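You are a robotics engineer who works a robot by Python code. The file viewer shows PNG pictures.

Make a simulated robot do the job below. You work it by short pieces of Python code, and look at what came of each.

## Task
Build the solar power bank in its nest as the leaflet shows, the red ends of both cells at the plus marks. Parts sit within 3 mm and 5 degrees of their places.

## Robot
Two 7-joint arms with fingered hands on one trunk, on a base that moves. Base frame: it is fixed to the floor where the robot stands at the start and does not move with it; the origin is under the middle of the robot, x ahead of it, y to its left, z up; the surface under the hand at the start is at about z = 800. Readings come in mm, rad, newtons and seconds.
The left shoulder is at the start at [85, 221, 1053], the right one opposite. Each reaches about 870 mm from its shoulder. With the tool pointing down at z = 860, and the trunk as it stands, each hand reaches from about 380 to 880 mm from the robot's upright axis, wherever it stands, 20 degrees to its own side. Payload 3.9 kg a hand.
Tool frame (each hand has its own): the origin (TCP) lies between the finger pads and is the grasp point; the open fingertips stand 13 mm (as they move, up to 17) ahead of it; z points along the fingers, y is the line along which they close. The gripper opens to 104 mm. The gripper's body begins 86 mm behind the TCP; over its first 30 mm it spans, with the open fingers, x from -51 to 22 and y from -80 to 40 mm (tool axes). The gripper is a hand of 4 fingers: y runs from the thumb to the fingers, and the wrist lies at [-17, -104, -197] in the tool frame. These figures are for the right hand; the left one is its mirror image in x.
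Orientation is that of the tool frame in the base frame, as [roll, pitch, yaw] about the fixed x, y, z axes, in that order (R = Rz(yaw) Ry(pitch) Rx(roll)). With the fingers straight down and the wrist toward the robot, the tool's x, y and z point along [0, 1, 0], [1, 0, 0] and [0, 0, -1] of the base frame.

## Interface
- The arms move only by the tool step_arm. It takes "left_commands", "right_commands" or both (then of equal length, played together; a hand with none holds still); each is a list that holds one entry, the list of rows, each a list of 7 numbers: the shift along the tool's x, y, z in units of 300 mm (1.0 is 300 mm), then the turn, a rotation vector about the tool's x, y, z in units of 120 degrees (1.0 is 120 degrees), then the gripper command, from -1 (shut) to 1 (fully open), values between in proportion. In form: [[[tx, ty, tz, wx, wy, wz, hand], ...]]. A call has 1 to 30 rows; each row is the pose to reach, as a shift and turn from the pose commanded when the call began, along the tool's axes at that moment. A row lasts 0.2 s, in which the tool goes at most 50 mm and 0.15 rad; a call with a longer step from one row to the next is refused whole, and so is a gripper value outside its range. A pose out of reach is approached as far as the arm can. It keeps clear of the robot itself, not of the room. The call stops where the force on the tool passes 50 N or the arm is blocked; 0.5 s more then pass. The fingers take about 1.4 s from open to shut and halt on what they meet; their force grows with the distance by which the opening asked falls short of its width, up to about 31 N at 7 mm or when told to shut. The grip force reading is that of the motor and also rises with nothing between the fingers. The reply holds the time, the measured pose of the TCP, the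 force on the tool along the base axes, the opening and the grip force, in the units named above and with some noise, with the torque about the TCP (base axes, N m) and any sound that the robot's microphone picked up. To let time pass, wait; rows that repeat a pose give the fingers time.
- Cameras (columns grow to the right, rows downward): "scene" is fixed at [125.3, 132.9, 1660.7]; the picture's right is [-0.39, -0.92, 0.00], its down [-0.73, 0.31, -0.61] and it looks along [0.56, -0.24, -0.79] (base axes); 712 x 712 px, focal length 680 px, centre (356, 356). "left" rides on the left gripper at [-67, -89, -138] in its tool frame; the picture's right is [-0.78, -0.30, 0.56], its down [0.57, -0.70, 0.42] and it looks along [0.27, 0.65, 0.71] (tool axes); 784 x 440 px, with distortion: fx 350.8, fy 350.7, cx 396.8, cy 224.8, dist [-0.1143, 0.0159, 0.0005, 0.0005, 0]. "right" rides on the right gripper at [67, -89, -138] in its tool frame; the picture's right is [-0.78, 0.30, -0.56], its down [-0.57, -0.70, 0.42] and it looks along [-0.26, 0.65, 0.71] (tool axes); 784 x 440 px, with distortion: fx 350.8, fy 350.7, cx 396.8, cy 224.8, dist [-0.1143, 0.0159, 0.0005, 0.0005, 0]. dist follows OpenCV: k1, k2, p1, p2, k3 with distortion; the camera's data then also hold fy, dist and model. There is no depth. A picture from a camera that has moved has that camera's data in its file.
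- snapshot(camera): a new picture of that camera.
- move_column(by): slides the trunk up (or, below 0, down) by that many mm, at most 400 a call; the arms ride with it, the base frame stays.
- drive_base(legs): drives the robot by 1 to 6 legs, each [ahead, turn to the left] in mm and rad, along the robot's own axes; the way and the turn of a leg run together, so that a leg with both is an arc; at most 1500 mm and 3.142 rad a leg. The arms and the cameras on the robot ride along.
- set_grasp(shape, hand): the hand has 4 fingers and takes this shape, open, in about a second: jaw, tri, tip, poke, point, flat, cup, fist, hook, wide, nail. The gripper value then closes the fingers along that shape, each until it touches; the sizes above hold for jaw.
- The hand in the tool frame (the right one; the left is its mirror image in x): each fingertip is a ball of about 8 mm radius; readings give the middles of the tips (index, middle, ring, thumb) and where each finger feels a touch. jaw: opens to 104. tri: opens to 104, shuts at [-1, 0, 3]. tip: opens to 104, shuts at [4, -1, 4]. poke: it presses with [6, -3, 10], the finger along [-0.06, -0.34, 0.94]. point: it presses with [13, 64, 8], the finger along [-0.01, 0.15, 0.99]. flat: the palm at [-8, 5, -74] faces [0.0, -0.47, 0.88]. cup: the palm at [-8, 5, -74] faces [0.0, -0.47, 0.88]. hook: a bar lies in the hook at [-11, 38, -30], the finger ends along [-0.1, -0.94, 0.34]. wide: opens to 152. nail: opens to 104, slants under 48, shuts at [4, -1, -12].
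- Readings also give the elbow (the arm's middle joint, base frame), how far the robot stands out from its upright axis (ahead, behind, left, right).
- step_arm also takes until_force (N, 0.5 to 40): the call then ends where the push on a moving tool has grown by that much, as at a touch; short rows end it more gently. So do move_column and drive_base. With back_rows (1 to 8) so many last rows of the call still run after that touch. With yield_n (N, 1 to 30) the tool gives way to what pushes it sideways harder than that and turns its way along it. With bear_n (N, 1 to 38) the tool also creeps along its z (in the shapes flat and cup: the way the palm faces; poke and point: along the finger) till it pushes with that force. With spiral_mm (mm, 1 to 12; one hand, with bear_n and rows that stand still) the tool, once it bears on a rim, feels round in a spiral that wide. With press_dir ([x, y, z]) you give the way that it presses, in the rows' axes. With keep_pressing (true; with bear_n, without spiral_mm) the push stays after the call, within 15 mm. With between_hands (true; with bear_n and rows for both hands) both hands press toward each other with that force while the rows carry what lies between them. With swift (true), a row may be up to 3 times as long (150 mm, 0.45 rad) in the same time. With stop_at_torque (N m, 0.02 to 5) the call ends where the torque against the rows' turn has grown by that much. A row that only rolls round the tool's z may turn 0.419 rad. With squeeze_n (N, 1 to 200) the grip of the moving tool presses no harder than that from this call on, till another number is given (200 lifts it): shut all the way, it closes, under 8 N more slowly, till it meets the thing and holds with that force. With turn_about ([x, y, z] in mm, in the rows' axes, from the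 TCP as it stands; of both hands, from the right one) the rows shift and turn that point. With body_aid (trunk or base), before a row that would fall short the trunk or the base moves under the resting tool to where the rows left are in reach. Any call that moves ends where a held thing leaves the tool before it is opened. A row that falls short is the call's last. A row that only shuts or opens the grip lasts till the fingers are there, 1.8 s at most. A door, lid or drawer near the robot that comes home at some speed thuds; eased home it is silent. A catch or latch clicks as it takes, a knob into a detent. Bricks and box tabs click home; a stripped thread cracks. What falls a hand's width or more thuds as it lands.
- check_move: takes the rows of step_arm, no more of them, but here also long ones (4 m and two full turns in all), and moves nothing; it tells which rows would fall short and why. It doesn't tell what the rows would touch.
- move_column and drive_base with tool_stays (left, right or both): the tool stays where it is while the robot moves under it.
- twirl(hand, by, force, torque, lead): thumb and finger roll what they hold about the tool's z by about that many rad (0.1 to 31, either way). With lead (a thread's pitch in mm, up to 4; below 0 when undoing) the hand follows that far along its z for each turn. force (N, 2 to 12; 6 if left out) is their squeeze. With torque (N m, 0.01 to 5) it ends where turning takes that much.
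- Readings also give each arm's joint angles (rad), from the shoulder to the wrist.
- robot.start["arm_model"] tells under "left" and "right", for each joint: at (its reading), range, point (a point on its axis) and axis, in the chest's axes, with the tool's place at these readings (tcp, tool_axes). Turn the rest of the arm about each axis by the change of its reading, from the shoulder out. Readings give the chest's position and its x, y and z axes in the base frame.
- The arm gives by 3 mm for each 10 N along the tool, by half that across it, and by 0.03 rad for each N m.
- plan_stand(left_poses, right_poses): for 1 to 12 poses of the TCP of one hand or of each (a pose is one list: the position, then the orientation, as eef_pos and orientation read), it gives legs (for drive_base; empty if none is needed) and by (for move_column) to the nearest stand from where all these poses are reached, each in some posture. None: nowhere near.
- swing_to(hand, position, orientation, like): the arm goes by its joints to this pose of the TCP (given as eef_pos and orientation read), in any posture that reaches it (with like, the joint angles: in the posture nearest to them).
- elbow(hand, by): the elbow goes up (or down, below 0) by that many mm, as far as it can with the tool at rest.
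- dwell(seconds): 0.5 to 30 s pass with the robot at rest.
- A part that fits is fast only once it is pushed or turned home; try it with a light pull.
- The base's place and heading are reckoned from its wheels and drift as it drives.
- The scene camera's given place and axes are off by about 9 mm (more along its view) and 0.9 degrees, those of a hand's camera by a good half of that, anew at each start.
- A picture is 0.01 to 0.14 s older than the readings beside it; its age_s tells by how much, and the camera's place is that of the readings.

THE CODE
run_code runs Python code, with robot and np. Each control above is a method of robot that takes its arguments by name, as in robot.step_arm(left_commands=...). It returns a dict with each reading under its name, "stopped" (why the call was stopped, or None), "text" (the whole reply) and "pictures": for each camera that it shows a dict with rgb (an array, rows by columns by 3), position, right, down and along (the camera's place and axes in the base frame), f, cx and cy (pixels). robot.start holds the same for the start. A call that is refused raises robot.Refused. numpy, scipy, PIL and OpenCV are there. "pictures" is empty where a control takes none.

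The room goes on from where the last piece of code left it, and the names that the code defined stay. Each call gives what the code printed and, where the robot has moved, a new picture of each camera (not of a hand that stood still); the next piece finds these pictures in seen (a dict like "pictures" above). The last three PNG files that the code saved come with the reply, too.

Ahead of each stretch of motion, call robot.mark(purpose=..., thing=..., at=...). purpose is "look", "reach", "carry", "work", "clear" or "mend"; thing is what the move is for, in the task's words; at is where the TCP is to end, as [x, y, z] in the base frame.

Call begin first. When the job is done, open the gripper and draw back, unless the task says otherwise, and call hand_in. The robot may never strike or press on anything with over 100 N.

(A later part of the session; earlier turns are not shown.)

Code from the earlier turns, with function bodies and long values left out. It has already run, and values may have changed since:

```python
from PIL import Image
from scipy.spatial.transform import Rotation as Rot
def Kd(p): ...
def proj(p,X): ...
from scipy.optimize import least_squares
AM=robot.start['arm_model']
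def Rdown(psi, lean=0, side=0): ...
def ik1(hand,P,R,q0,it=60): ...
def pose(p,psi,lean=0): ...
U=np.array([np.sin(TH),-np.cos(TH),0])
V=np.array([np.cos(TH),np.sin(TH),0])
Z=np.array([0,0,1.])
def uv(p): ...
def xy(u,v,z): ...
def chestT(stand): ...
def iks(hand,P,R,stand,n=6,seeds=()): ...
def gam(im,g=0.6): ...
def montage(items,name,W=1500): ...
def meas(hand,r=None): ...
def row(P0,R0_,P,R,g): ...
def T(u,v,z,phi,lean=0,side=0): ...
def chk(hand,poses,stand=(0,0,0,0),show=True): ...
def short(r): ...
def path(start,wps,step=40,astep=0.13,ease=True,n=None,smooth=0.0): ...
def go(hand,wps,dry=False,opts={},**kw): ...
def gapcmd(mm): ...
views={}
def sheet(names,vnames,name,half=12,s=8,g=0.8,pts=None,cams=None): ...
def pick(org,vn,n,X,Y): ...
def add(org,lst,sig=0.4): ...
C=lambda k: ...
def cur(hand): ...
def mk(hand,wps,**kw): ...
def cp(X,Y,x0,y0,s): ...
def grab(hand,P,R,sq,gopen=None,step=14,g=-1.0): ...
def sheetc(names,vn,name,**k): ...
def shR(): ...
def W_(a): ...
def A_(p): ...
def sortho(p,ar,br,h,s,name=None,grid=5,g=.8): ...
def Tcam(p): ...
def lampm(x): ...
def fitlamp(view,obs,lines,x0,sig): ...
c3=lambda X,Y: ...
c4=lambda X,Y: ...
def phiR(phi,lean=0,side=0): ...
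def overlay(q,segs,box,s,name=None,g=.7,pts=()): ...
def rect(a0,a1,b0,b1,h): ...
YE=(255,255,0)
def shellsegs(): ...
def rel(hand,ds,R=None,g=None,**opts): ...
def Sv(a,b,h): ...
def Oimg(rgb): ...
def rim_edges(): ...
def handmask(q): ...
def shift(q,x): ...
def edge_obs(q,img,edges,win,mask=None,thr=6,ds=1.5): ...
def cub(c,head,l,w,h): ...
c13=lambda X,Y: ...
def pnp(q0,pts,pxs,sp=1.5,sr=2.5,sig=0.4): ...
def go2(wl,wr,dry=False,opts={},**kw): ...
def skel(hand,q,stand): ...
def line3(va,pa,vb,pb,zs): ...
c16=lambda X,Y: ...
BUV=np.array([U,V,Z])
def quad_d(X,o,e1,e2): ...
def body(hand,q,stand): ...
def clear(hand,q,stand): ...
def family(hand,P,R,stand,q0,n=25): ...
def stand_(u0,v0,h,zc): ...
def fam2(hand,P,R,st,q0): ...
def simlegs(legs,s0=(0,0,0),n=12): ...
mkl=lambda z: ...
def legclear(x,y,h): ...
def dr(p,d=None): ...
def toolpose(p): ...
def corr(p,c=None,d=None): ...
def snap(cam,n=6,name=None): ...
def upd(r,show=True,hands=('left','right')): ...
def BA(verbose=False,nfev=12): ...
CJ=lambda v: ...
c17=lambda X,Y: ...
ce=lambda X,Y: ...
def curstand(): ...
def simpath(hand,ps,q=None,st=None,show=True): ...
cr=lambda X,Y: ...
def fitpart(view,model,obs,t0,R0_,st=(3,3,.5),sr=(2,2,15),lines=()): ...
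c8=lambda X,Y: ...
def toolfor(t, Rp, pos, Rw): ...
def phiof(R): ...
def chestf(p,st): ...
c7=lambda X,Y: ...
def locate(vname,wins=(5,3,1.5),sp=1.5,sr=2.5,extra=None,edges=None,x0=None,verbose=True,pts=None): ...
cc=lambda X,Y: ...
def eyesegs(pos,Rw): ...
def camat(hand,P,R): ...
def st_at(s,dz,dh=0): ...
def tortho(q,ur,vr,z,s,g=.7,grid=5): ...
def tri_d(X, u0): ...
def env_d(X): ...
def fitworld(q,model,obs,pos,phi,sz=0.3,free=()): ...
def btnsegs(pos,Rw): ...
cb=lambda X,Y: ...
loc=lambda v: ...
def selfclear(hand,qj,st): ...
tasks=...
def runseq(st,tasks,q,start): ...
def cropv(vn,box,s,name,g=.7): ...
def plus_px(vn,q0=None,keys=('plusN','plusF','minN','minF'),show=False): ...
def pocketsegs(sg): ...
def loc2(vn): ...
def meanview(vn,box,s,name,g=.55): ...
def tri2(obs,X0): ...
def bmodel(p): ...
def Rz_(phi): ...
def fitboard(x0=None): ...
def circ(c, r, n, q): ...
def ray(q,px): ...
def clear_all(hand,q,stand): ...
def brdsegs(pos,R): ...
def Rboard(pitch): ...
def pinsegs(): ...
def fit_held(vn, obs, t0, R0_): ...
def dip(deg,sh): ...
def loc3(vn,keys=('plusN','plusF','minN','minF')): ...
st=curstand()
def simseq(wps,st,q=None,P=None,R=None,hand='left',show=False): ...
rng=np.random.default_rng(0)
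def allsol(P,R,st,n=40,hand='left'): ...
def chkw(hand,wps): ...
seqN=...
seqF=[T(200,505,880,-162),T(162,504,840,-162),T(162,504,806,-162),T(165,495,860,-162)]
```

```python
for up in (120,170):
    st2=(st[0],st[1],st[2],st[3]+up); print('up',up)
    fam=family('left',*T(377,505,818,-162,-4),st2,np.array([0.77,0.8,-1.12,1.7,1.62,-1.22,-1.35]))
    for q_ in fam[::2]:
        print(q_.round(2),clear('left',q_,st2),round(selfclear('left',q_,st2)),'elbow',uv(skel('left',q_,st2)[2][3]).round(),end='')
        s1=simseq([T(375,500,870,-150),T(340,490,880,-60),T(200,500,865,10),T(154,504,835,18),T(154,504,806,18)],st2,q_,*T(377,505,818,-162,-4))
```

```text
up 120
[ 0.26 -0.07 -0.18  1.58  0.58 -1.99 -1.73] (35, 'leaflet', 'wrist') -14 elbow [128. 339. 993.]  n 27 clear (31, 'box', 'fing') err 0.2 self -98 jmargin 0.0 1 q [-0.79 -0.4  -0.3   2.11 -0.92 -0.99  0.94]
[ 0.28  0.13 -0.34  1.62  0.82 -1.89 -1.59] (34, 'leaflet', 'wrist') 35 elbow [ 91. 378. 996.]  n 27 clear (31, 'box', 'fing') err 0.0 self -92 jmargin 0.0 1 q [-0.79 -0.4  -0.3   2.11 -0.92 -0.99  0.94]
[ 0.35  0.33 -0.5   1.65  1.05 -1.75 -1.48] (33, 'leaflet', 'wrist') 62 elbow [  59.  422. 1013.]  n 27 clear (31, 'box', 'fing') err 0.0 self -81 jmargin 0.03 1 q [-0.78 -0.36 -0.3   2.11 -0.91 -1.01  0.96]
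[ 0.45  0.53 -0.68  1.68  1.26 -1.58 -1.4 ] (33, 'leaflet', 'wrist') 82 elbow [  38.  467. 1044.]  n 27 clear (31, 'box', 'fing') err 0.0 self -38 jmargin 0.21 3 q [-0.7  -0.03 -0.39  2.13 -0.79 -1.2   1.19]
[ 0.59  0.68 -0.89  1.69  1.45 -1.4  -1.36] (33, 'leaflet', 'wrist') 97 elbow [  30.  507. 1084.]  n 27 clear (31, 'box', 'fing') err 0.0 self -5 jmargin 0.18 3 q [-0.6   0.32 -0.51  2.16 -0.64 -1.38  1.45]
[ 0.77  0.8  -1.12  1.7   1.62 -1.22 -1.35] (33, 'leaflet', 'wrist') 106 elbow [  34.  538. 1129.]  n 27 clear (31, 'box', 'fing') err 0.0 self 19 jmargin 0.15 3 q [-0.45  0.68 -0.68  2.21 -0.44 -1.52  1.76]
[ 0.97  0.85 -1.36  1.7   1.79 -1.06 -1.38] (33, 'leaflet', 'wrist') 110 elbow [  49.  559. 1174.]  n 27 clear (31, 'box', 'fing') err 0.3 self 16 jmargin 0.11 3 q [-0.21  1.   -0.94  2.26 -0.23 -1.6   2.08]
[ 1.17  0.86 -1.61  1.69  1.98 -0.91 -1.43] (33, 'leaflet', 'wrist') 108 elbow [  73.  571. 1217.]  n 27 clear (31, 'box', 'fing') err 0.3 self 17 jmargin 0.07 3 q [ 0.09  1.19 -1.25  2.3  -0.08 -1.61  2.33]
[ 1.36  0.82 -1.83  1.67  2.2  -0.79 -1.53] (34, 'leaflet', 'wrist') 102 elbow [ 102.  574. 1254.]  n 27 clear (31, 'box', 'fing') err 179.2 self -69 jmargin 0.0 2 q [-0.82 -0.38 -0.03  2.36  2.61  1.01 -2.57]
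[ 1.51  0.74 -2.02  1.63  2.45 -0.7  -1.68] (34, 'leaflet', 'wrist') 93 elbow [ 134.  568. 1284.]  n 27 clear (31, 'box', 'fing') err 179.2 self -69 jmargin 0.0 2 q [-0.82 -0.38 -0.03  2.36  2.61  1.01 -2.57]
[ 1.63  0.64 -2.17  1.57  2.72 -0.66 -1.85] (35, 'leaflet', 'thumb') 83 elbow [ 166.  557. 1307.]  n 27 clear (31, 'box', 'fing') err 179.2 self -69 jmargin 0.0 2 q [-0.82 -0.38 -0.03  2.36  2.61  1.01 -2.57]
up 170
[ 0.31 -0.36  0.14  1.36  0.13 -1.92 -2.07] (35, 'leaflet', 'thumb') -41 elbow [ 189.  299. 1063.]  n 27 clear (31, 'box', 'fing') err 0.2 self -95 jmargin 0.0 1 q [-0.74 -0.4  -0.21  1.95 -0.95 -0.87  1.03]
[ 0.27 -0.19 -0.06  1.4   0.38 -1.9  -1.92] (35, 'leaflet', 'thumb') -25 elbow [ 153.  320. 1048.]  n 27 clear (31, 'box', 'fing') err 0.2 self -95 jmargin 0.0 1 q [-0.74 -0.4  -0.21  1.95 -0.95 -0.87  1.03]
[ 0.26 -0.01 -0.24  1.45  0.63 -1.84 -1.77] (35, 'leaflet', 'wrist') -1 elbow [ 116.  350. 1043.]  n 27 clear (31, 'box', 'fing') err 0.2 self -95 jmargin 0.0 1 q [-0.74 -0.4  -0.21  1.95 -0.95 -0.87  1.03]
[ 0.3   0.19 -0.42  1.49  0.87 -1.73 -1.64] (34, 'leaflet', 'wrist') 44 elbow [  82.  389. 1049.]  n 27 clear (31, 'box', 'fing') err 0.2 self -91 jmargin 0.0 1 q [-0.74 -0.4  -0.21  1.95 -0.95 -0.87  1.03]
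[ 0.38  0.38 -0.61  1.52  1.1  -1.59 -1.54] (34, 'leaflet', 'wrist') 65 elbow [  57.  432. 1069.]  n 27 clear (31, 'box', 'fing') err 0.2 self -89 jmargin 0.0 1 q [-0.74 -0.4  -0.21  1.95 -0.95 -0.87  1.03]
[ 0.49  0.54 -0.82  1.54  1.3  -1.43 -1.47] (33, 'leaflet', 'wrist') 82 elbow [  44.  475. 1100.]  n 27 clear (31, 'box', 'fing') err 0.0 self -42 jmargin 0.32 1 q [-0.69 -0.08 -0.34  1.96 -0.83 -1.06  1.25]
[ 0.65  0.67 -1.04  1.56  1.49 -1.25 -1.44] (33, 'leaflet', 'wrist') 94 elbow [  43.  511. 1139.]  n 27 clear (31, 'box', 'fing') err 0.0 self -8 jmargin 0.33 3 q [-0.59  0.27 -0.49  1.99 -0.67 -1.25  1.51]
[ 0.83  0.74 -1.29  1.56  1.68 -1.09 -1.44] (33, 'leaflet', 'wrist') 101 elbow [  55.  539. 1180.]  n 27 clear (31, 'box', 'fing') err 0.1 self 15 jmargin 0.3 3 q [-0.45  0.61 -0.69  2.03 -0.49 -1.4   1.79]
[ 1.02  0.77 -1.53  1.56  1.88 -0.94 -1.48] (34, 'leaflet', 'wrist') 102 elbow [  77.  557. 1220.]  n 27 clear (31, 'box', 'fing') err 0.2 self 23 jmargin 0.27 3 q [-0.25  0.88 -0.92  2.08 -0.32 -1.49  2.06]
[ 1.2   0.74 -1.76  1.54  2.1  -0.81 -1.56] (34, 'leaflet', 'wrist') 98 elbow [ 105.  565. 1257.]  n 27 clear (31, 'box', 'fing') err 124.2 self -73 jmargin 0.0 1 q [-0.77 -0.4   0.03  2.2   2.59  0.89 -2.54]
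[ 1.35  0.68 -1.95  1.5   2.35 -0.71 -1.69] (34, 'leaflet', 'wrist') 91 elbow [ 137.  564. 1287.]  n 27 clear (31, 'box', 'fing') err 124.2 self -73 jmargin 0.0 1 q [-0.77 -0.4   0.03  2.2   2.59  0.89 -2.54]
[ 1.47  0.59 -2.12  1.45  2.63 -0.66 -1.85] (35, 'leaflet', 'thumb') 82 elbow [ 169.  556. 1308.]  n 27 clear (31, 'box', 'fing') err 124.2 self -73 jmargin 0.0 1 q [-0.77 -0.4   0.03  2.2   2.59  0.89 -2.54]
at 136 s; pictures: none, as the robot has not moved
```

```python
cN=xy(148.5,446.5,814.3); cF=xy(158,504.5,814.3)
robot.mark(purpose='reach',thing='cell',at=list(map(float,cN-Z*8)))
r=robot.move_column(by=140,tool_stays='left'); upd(r,hands=('left',))
seqN=[T(330,475,880,-166,0,4),T(200,452,865,-162),T(151,447,835,-162),T(151,447,806,-162),T(160,450,860,-162),T(355,500,865,-162,-4),T(377,505,818,-162,-4)]
seqF=[T(375,500,870,-150),T(357,495,875,-105),T(340,490,880,-60),T(270,495,872,-25),T(200,500,865,10),T(154,504,835,18),T(154,504,806,18),T(158,502,850,15),T(200,500,865,10),T(270,495,872,-25),T(340,490,880,-60),T(357,490,875,-105),T(372,484,865,-155,-8),T(377,482,822,-162,-10)]
print(chkw('left',seqN+seqF))
st=curstand(); s=simseq(seqN,st); s=simseq(seqF[:7],st,*s)
X,Rr,Nm,pts=body('left',s[0],st); Rc,tc=chestT(st); Xl=(X-tc)@Rc
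for c,hs in (((35,0,-100),(100,135,175)),((45,0,240),(105,80,90))):
    qq=np.abs(Xl-c)-hs; d=np.linalg.norm(np.maximum(qq,0),axis=1)+np.minimum(qq.max(1),0)-Rr
    print({n:round(d[[i for i,m in enumerate(Nm) if m==n]].min()) for n in dict.fromkeys(Nm)})
```

```text
t 139.1 stopped: None
left xyz [ 630.7 -253.8  840.6] uvz [467.29 493.8  840.6 ] phi -172.6 zaxis [ 0.1  -0.28 -0.95] F [-0.6, -0.6, -0.9] gap 43.9 gf 0.1
   cam-derived uvz [464.57 492.85 842.35] shell [67.54 -0.49 16.82] phi -172.32 [0.1033, -0.2801, -0.9544] tips [[-9.8, 28.0, -12.3], [11.1, -3.6, -45.4], [30.1, -6.8, -54.6], [-0.5, -30.7, -13.0]] q [0.801, 0.63, -1.075, 1.506, 1.737, -1.138, -1.749]
every row is in reach
  n 17 clear (33, 'leaflet', 'wrist') err 0.0 self 95 jmargin 0.26 3 q [ 0.77  0.77 -1.16  1.64  1.61 -1.19 -1.39]
  n 27 clear (31, 'box', 'fing') err 0.0 self 15 jmargin 0.22 3 q [-0.48  0.6  -0.65  2.13 -0.49 -1.45  1.72]
{'upper': 27, 'elbow': 152, 'fore': 29, 'wrist': 38, 'j7': 80, 'flange': 123, 'palm': 164, 'cam': 150, 'thumb': 205, 'fing': 277}
{'upper': 145, 'elbow': 408, 'fore': 416, 'wrist': 404, 'j7': 413, 'flange': 469, 'palm': 515, 'cam': 474, 'thumb': 569, 'fing': 623}
at 139 s; pictures: scene, right
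```

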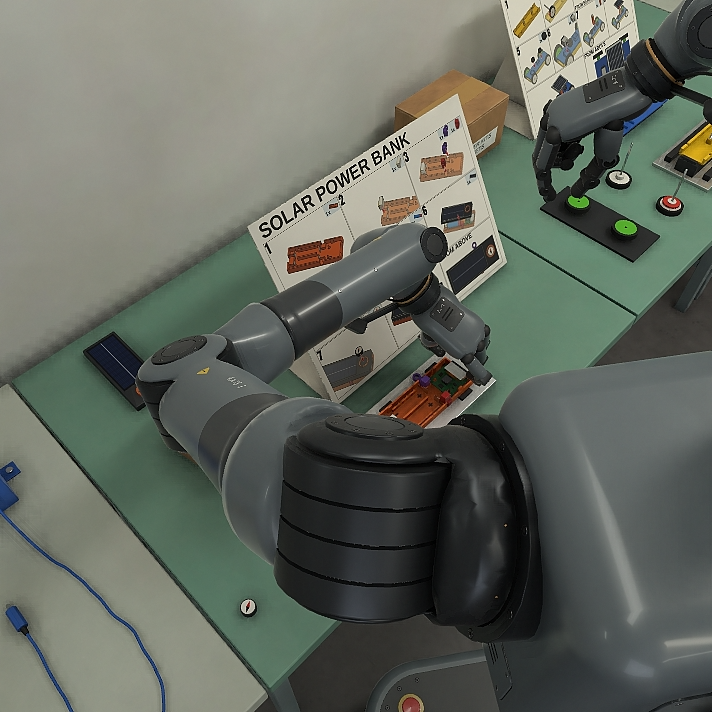

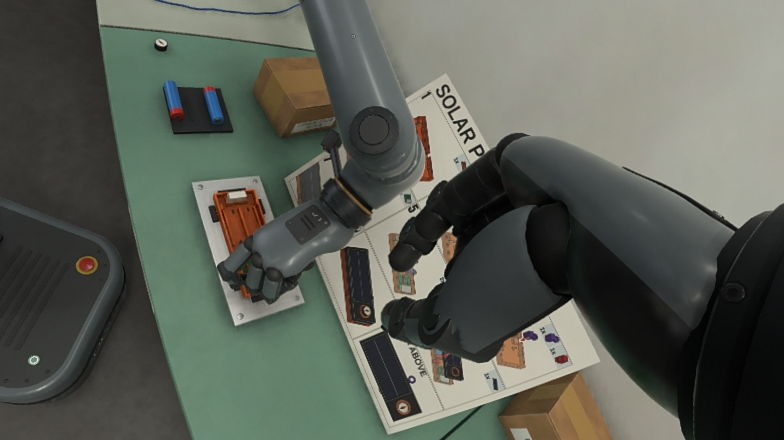

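```python
MIDN=np.array([-4.7,-1.3,-12.3])
Rc_=Rdown(-180+18+21.5,0,0); Pc=cN+Z*4-Rc_@MIDN; print(uv(Pc))
wps=[T(420,488,862,-169,0,10),T(215,454,850,-162)+(gapcmd(30),),(Pc+Z*28+U*8,Rc_),(Pc+Z*17,Rc_)]
ps=go('left',wps,dry=True,smooth=0.5); simpath('left',ps)
r=go('left',wps,smooth=0.5)
snap('left',6,'L50')
def cellsegs(c,ax,q,L=65,r=9.2):
    ax=ax/np.linalg.norm(ax); e1=np.cross(ax,Z); e1/=np.linalg.norm(e1); e2=np.cross(e1,ax)
    ring=lambda s:[c+ax*s+r*(np.cos(t)*e1+np.sin(t)*e2) for t in np.linspace(0,2*np.pi,25)]
    d=q['position']-c; d=d-ax*(d@ax); D=np.linalg.norm(d); d/=D; n=np.cross(ax,d); al=np.arccos(r/D)
    sil=[[c+ax*s+r*(np.cos(al)*d+sg*np.sin(al)*n) for s in (-L/2,L/2)] for sg in (1,-1)]
    return [(YE,ring(-L/2)),(YE,ring(L/2)),(YE,ring(L/2-10)),(YE,sil[0]),(YE,sil[1])]
q=C('L50'); overlay(q,cellsegs(cN,U,q)+cellsegs(cF,-U,q),(290,200,590,440),4,'c1.png',g=.6);
```

```text
[153.37 446.72 806.  ]
10 rows; every row is in reach
left min clear (44, 'leaflet', 'wrist') end (66, 'box', 'flange') maxerr 0.0 q_end [ 0.38  1.42 -1.12  2.21  1.72 -0.96 -1.61]
t 141.4 stopped: None
left xyz [475.6  17.4 821.3] uvz [158.12 448.88 821.3 ] phi -162.4 zaxis [ 0. -0. -1.] F [1.2, 0.7, 0.0] gap 29.3 gf 0.0
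  > left joints allow a turn about the tool's z of: [3.142, -0.873]
   cam-derived uvz [155.24 447.59 822.55] shell [-241.89  -45.07   -2.97] phi -162.31 [0.0008, 0.0012, -1.0] tips [[-9.4, 23.1, -10.7], [11.1, -3.6, -45.4], [30.1, -6.8, -54.6], [-0.9, -24.4, -13.3]] q [0.375, 1.419, -1.103, 2.21, 1.717, -0.974, -1.604]
at 141 s; pictures: scene, left, c1.png
```

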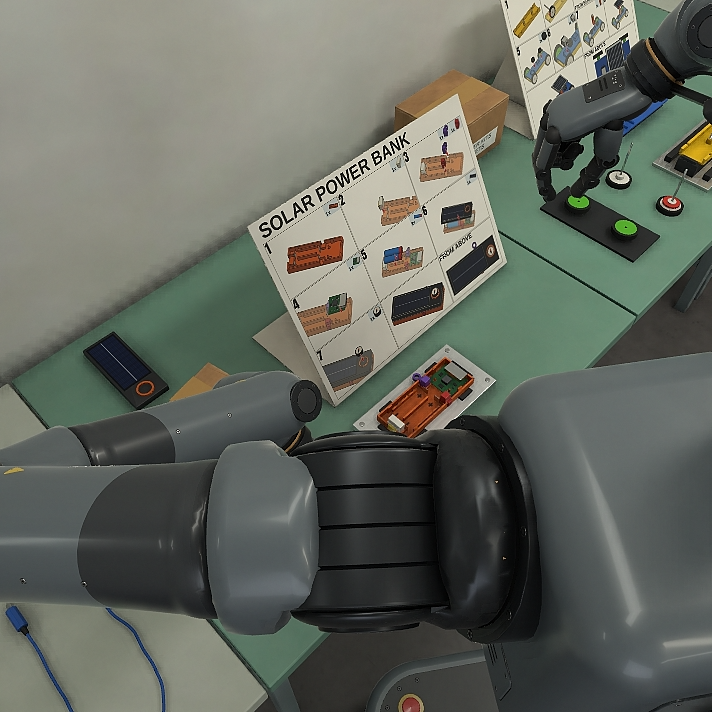

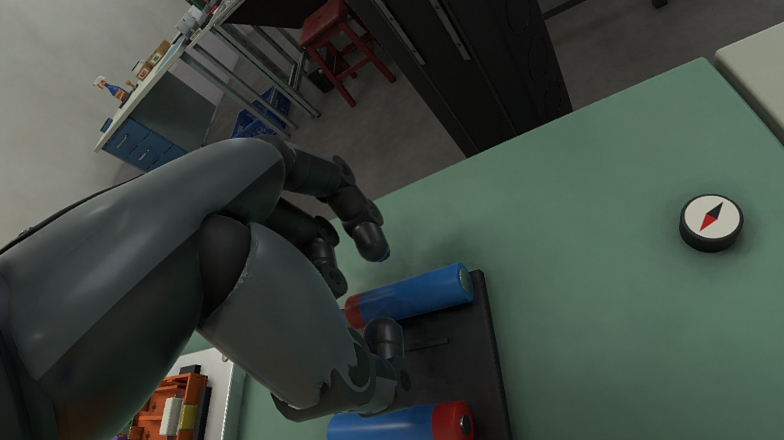

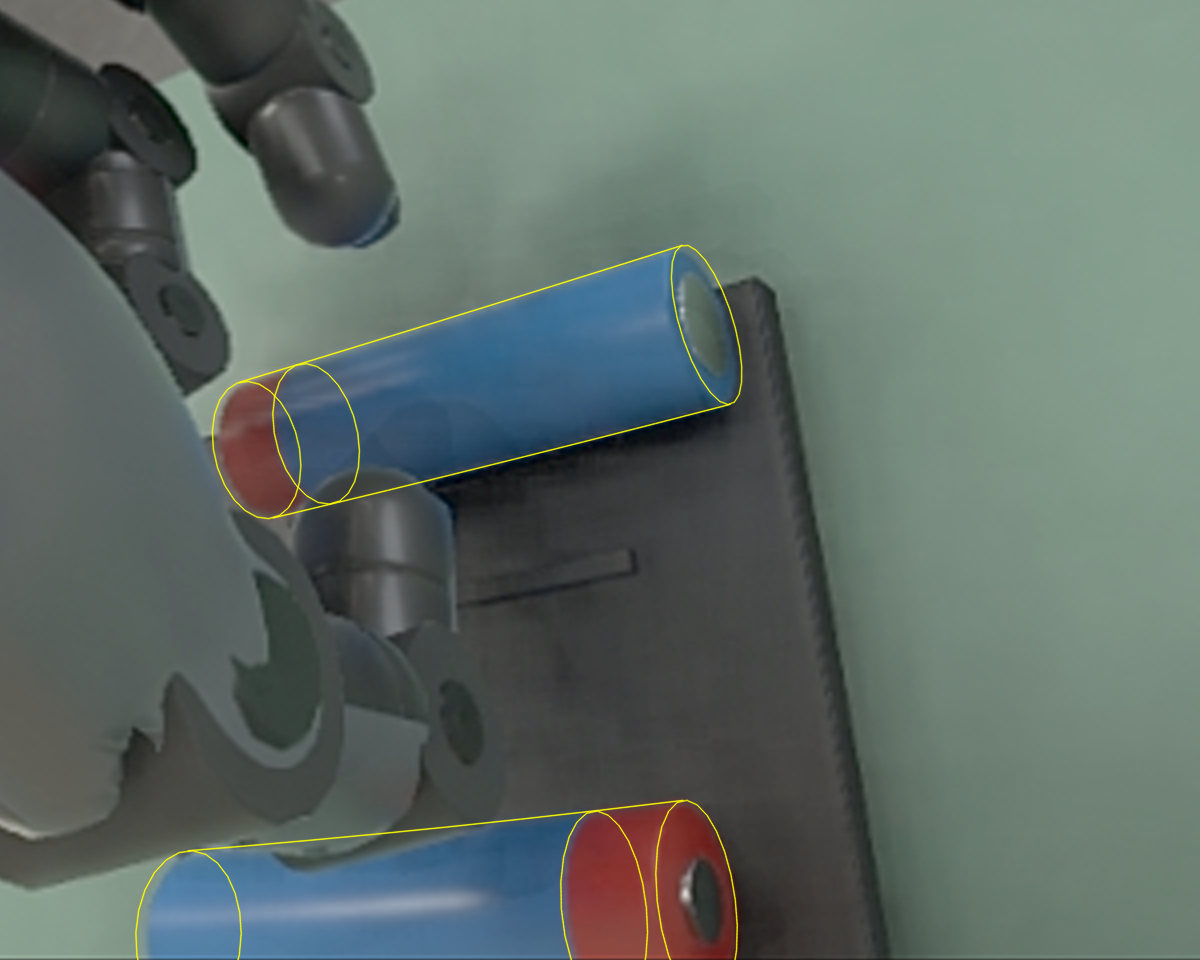

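```python
from scipy.ndimage import map_coordinates, gaussian_filter
def blueimg(rgb):
    f=rgb.astype(float); return gaussian_filter((f[...,2]-f[...,0])/(f.sum(2)/3+25),0.5)
def cell_outline(q,c,ax,r,s0,s1):
    """3D points on the outline of the part of the cylinder between s0 and s1, and a point inside for each"""
    d=q['position']-c; sc=d@ax; d=d-ax*sc; D=np.linalg.norm(d); d/=D; n=np.cross(ax,d); al=np.arccos(r/D); X=[];T_=[]
    for sg in (1,-1):
        for s in np.linspace(s0+2,s1-2,16): X.append((s,sg*al)); T_.append((1,0))
    for s,out,isend in ((s0,sc<s0,True),(s1,sc>s1,False)):
        ang=np.linspace(al+0.3,2*np.pi-al-0.3,9) if (out and isend) else np.linspace(-al+0.25,al-0.25,9)
        for t in ang: X.append((s,t)); T_.append((0,1))
    X=np.array(X); T_=np.array(T_); P=lambda Y:c+Y[:,:1]*ax+r*(np.cos(Y[:,1:])*d+np.sin(Y[:,1:])*n)
    return P(X),P(X+T_*[0.5,0.05])
def cell_obs(q,img,c,ax,r,s0,s1,w,mask=None):
    A,B=cell_outline(q,c,ax,r,s0,s1); a=proj(q,A); b=proj(q,B); t=b-a; t/=np.linalg.norm(t,axis=1)[:,None]; n=np.c_[-t[:,1],t[:,0]]
    mid=proj(q,c+ax*(s0+s1)/2)[0]; n*=np.sign(((a-mid)*n).sum(1))[:,None]
    ss=np.arange(-w-1,w+1.01,0.25); out=[]
    for i in range(len(a)):
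        p=a[i]+ss[:,None]*n[i]
        if p.min()<1 or p[:,0].max()>img.shape[1]-2 or p[:,1].max()>img.shape[0]-2: continue
        if mask is not None and mask[np.round(p[:,1]).astype(int),np.round(p[:,0]).astype(int)].any(): continue
        v=map_coordinates(img,[p[:,1],p[:,0]],order=1); g=(v[:-4]-v[4:]); k=int(np.argmax(g))
        if g[k]<0.12 or k==0 or k==len(g)-1: continue
        lo_,hi_=max(k-4,0),min(k+5,len(g)); ww=np.clip(g[lo_:hi_]-g[k]*0.5,0,None); sk=(ss[2:-2][lo_:hi_]*ww).sum()/ww.sum()
        out.append((i,a[i]+sk*n[i],n[i]))
    return out
def axis_(yaw,pitch): return Rot.from_euler('z',yaw,degrees=True).apply(U*np.cos(np.radians(pitch))+Z*np.sin(np.radians(pitch)))
def fitcells(vs,c0,yaw0,free_dims=True,dims=(9.2,-32.3,22.3),z=None):
    Cs={v:C(v) for v in vs}; I={v:blueimg(Cs[v]['rgb']) for v in vs}
    x=np.r_[c0,yaw0,dims[0],dims[2],np.zeros(6*len(vs))]
    for w in (4,2,1.5):
        O={v:cell_obs(shift(Cs[v],x[6+6*i:12+6*i]),I[v],x[:3],axis_(x[3],0),x[4],dims[1],x[5],w) for i,v in enumerate(vs)}
        def f(x):
            r=[]
            for i,v in enumerate(vs):
                q=shift(Cs[v],x[6+6*i:12+6*i]); A,_=cell_outline(q,x[:3],axis_(x[3],0),x[4],dims[1],x[5]); a=proj(q,A)
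                r+=[(a[j]-p)@n/0.5 for j,p,n in O[v]]; r+=list(x[6+6*i:12+6*i]/([.8,.8,.7,1.3,1.3,1.5] if len(vs)>1 else 0.01))
            if not free_dims: r+=[(x[4]-dims[0])*100,(x[5]-dims[2])*100]
            if z: r.append((x[2]-z[0])/z[1])
            return np.array(r)
        s=least_squares(f,x,loss='soft_l1'); x=s.x
    print(uv(x[:3]),'yaw %.2f r %.2f s1 %.2f'%tuple(x[3:6]),{v:len(O[v]) for v in vs},'rms',np.sqrt(np.mean(s.fun**2)).round(2)); return x
xN=fitcells(['L50','L0','L16','S0','R0','R21'],cN,0)
xF=fitcells(['L50','L0','L1','L16','L27','S0','R0'],cF,180)
a=overlay(C('L50'),[],(430,395,490,440),14,None,g=.6); b=overlay(C('L50'),[],(440,258,500,303),14,None,g=.6); Image.fromarray(np.hstack([a,b])).save('c1.png')
Image.fromarray(np.vstack([tortho(C('L1'),(118,198),(490,518),814.3,12),tortho(C('L3'),(118,198),(490,518),814.3,12),tortho(C('L27'),(118,198),(490,518),814.3,12)])).save('c2.png')
```

```text
[149.27 445.99 814.39] yaw 0.22 r 9.23 s1 21.78 {'L50': 42, 'L0': 46, 'L16': 50, 'S0': 50, 'R0': 28, 'R21': 37} rms 1.02
[157.94 503.95 813.04] yaw 180.08 r 9.15 s1 22.67 {'L50': 20, 'L0': 48, 'L1': 50, 'L16': 46, 'L27': 49, 'S0': 49, 'R0': 45} rms 0.94
at 141 s; pictures: c1.png, c2.png
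```

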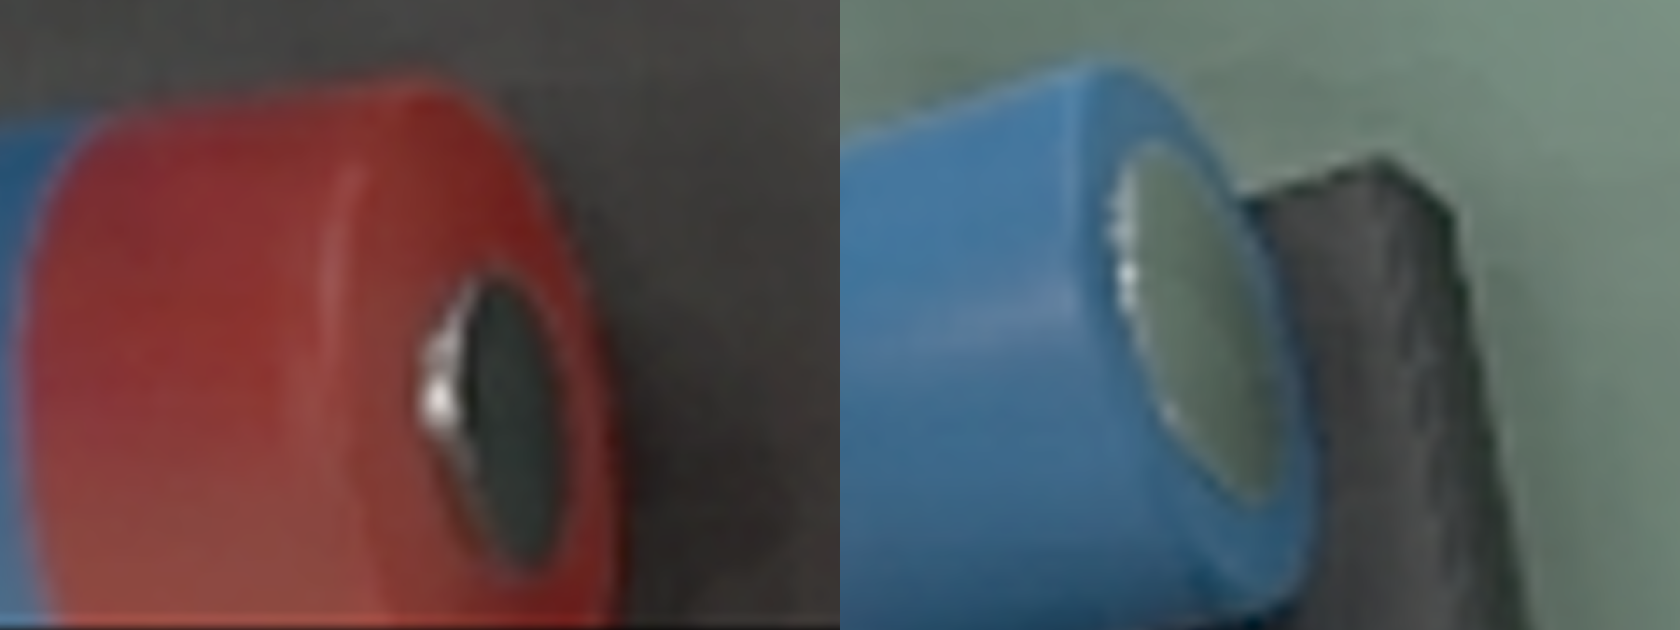

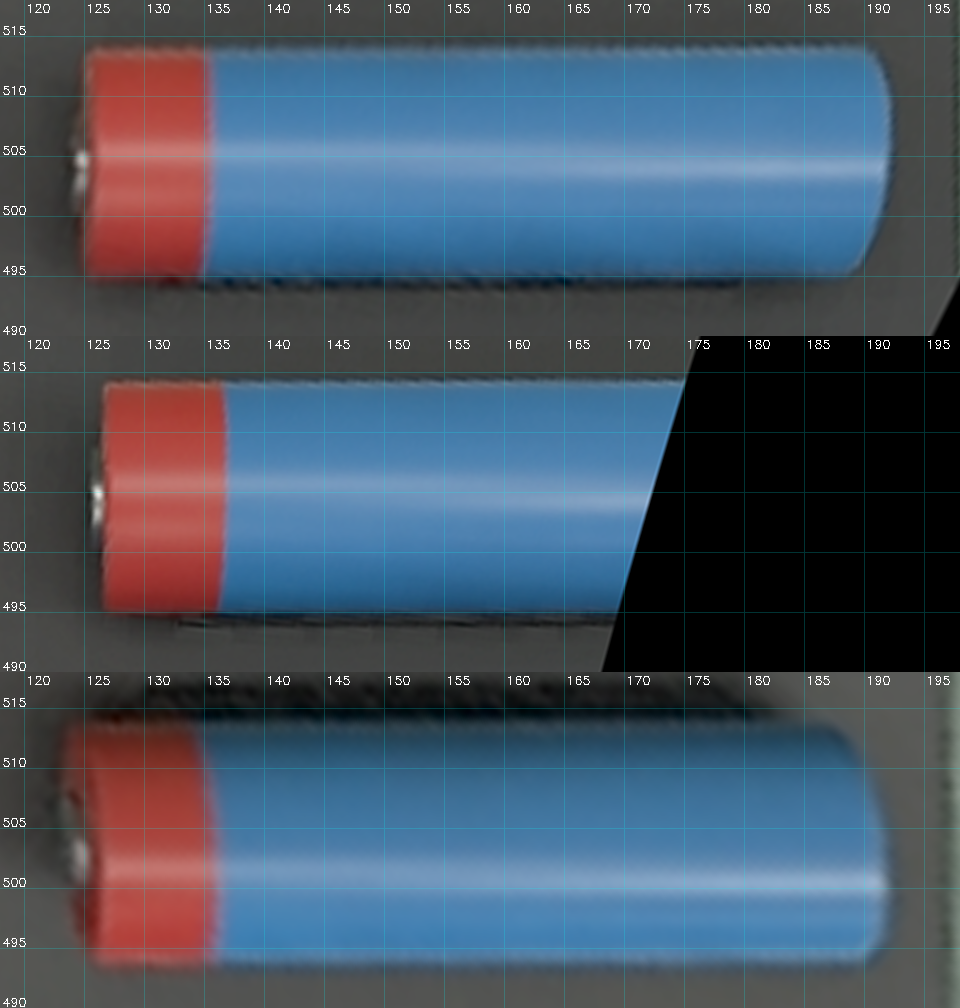

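```python
DIM=(9.17,-32.3,22.3)
x=fitcells(['L50'],xN[:3],0,free_dims=False,dims=DIM,z=(814,0.4))
P0,R0_=toolpose(views['L50'])
Rc_=Rdown(x[3]-180+17.5+21.5,0,0); Pc=x[:3]+U*0.3+Z*3.2-Rc_@np.array([-4.7,-0.9,-12.2]); d=Pc-P0; print(BUV@d)
dxy=d*[1,1,0]
r=rel('left',[dxy*0.7+Z*d[2]*0.25,dxy+Z*d[2]*0.6,dxy+Z*d[2]*0.9,d],R=Rc_)
snap('left',6,'L51')
def tips_vs_cell(vn,x):
    P,R=toolpose(views[vn]); ax=axis_(x[3],0); M=np.array([ax,np.cross(Z,ax),Z])
    print('tips in cell frame',[(M@(P+R@t-x[:3])).round(1) for t in views[vn]['tips'][[0,3]]])
x=fitcells(['L51'],x[:3],x[3],free_dims=False,dims=DIM,z=(814,0.7)); tips_vs_cell('L51',x)
q=C('L51'); overlay(q,cellsegs(x[:3],axis_(x[3],0),q),(300,200,500,380),5,'c1.png',g=.6);
```

```text
[149.02 446.65 813.65] yaw 0.23 r 9.17 s1 22.30 {'L50': 44} rms 0.77
[ -1.16  -0.36 -17.91]
t 142.5 stopped: None
left xyz [474.7  19.5 804.7] uvz [155.83 448.82 804.7 ] phi -162.5 zaxis [-0.  0. -1.] F [-0.7, -0.4, 1.4] gap 29.3 gf 0.0
  > left_touch: [-, -, -, [5.6, -51.9, -13.2]]
  > left joints allow a turn about the tool's z of: [3.142, -0.873]
   cam-derived uvz [152.44 446.88 806.39] shell [-244.69  -45.77  -19.14] phi -162.23 [0.0035, 0.0011, -1.0] tips [[-9.4, 23.1, -10.7], [11.1, -3.6, -45.4], [30.1, -6.8, -54.6], [-0.9, -24.4, -13.3]] q [0.36, 1.382, -1.124, 2.168, 1.688, -0.962, -1.62]
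[149.3  447.25 813.98] yaw 0.40 r 9.17 s1 22.30 {'L51': 33} rms 1.09
tips in cell frame [array([  1.1, -25.3,   3. ]), array([-5.1, 22.6,  5.8])]
at 143 s; pictures: scene, left, c1.png
```

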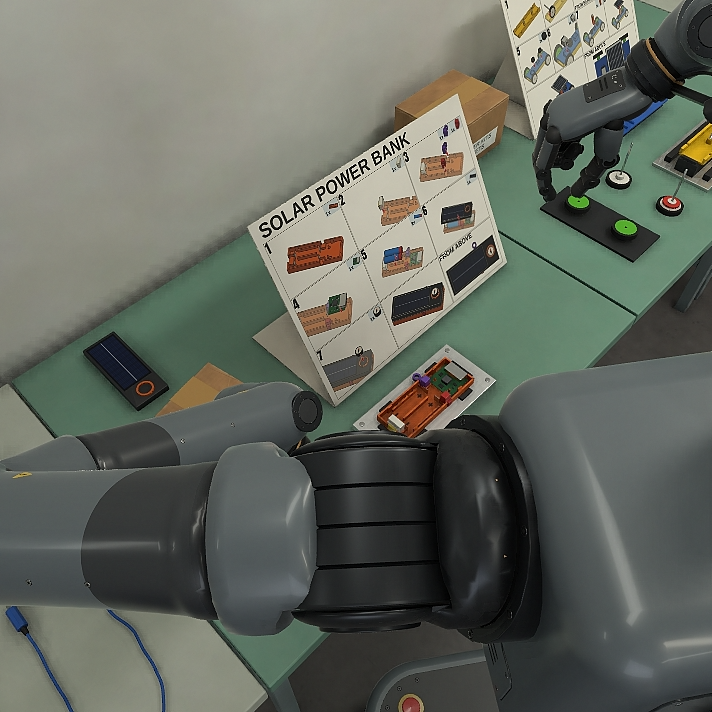

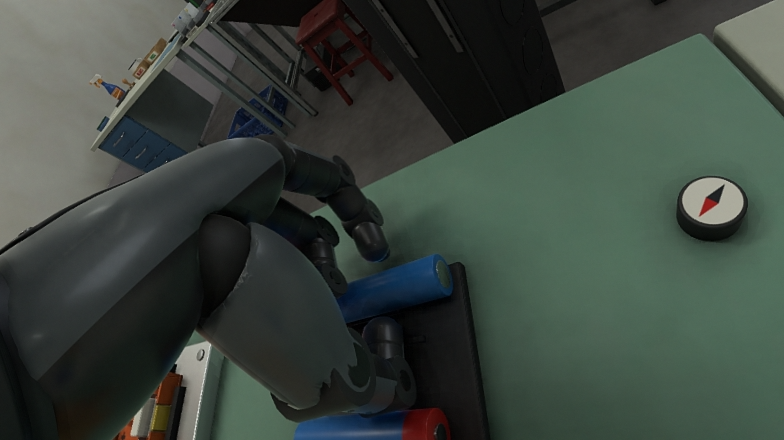

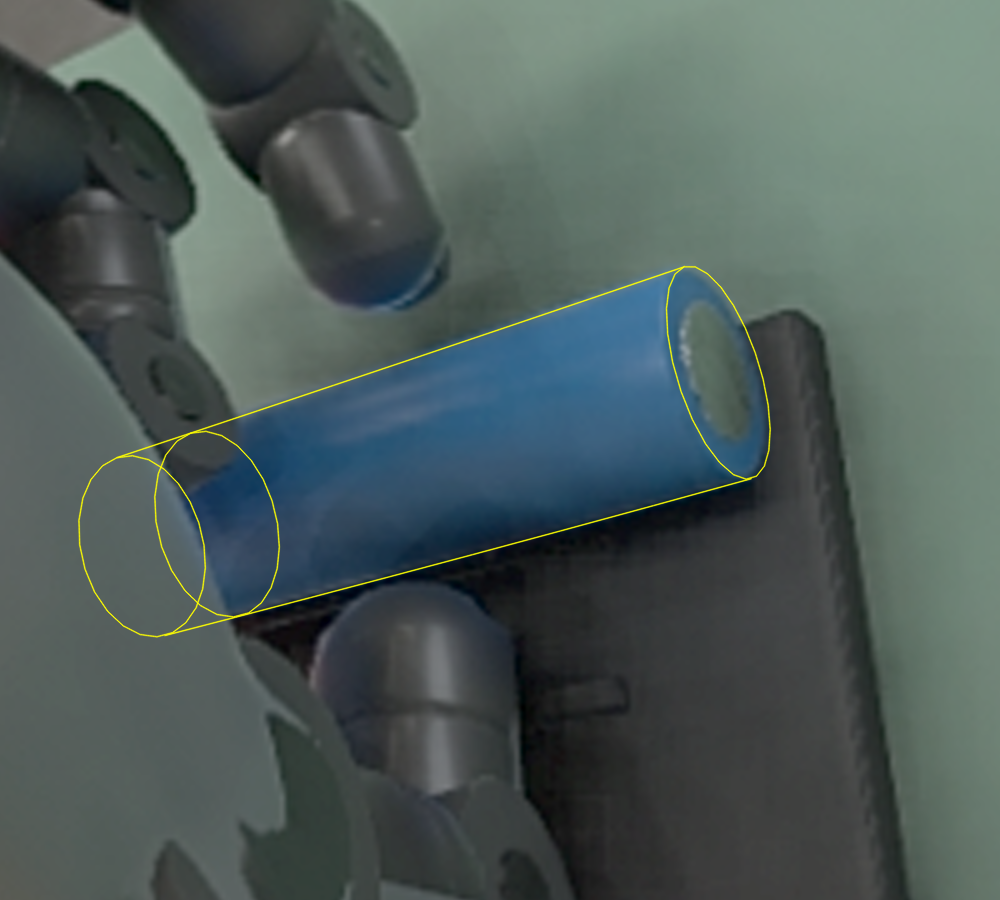

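```python
d=U*1.8+V*1.0-Z*0.8
r=rel('left',[d*0,d*0.6,d,d,d],g=[gapcmd(22),gapcmd(22),gapcmd(22),-1,-1],squeeze_n=7)
snap('left',6,'L52')
x=fitcells(['L52'],x[:3],x[3],free_dims=False,dims=DIM,z=(814,0.7)); tips_vs_cell('L52',x)
q=C('L52'); overlay(q,cellsegs(x[:3],axis_(x[3],0),q),(300,200,500,380),5,'c1.png',g=.6);
```

```text
t 145.0 stopped: None
left xyz [476.8  17.7 804.6] uvz [158.28 450.11 804.6 ] phi -162.5 zaxis [-0.  0. -1.] F [0.2, -0.1, 0.2] gap 14.1 gf 6.3
  > left_mean force: [-0.32, -0.35, 0.44]
  > left_touch: [[-6.9, 8.6, -10.7], -, -, [-1.4, -10.4, -11.9]]
  > right_mean force: [-0.29, -0.31, 0.15]
  > left joints allow a turn about the tool's z of: [3.142, -0.873]
   cam-derived uvz [154.25 448.34 804.97] shell [-242.88  -44.32  -20.55] phi -162.33 [0.0013, 0.0018, -1.0] tips [[-8.3, 13.7, -11.9], [10.6, -3.1, -51.4], [30.0, -6.5, -60.3], [-0.1, -16.3, -13.4]] q [0.363, 1.375, -1.122, 2.161, 1.691, -0.967, -1.62]
[149.53 447.05 812.29] yaw 0.65 r 9.17 s1 22.30 {'L52': 33} rms 1.09
tips in cell frame [array([  0.9, -14.3,   4.6]), array([-0.1, 16.8,  6.1])]
at 145 s; pictures: scene, left, c1.png
```

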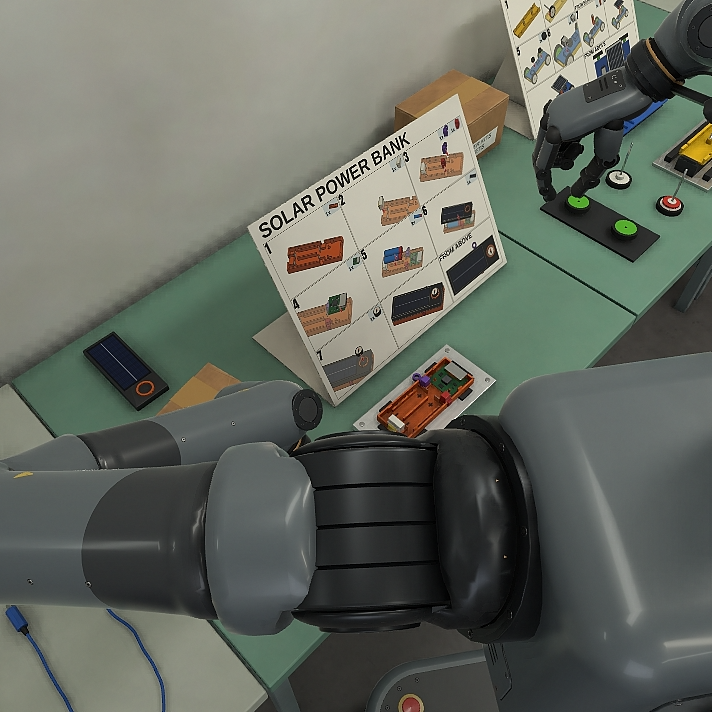

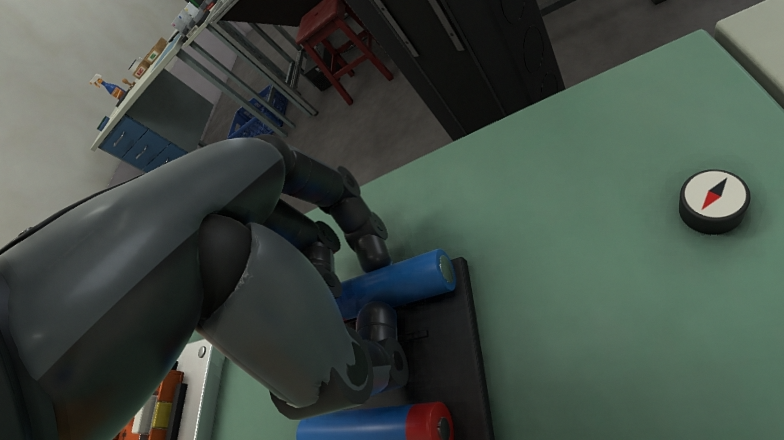

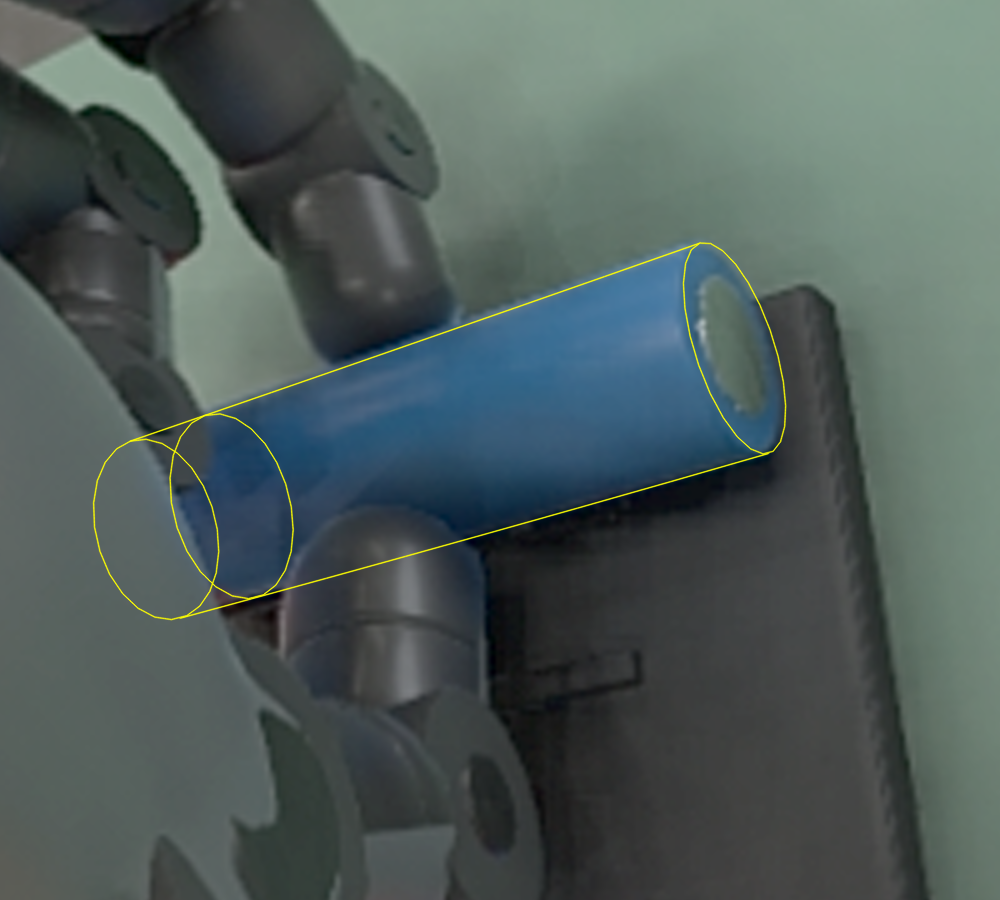

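```python
robot.mark(purpose='carry',thing='cell',at=list(map(float,W_((-19,11,-4)))))
r=rel('left',[Z*4,Z*11,Z*19+U*2,Z*24+U*4])
snap('left',6,'L53')
a=cropv('L52',(320,225,480,345),5,None,g=.6); b=cropv('L53',(320,225,480,345),5,None,g=.6); Image.fromarray(np.hstack([a,b])).save('c1.png')
```

```text
t 146.2 stopped: None
left xyz [478.1  13.7 828.4] uvz [162.48 449.85 828.4 ] phi -162.5 zaxis [-0.  0. -1.] F [-0.5, 0.0, -0.9] gap 13.3 gf 7.3
  > left_touch: [[-7.5, 8.6, -10.7], -, -, [-1.9, -9.9, -10.3]]
  > left joints allow a turn about the tool's z of: [3.142, -0.873]
   cam-derived uvz [158.22 447.56 829.74] shell [-238.9   -45.11    4.22] phi -162.29 [0.0016, 0.002, -1.0] tips [[-8.3, 13.7, -11.9], [11.0, -3.2, -57.2], [30.3, -4.9, -65.1], [-0.1, -16.3, -13.4]] q [0.379, 1.426, -1.091, 2.225, 1.721, -0.983, -1.59]
at 146 s; pictures: scene, left, c1.png
```

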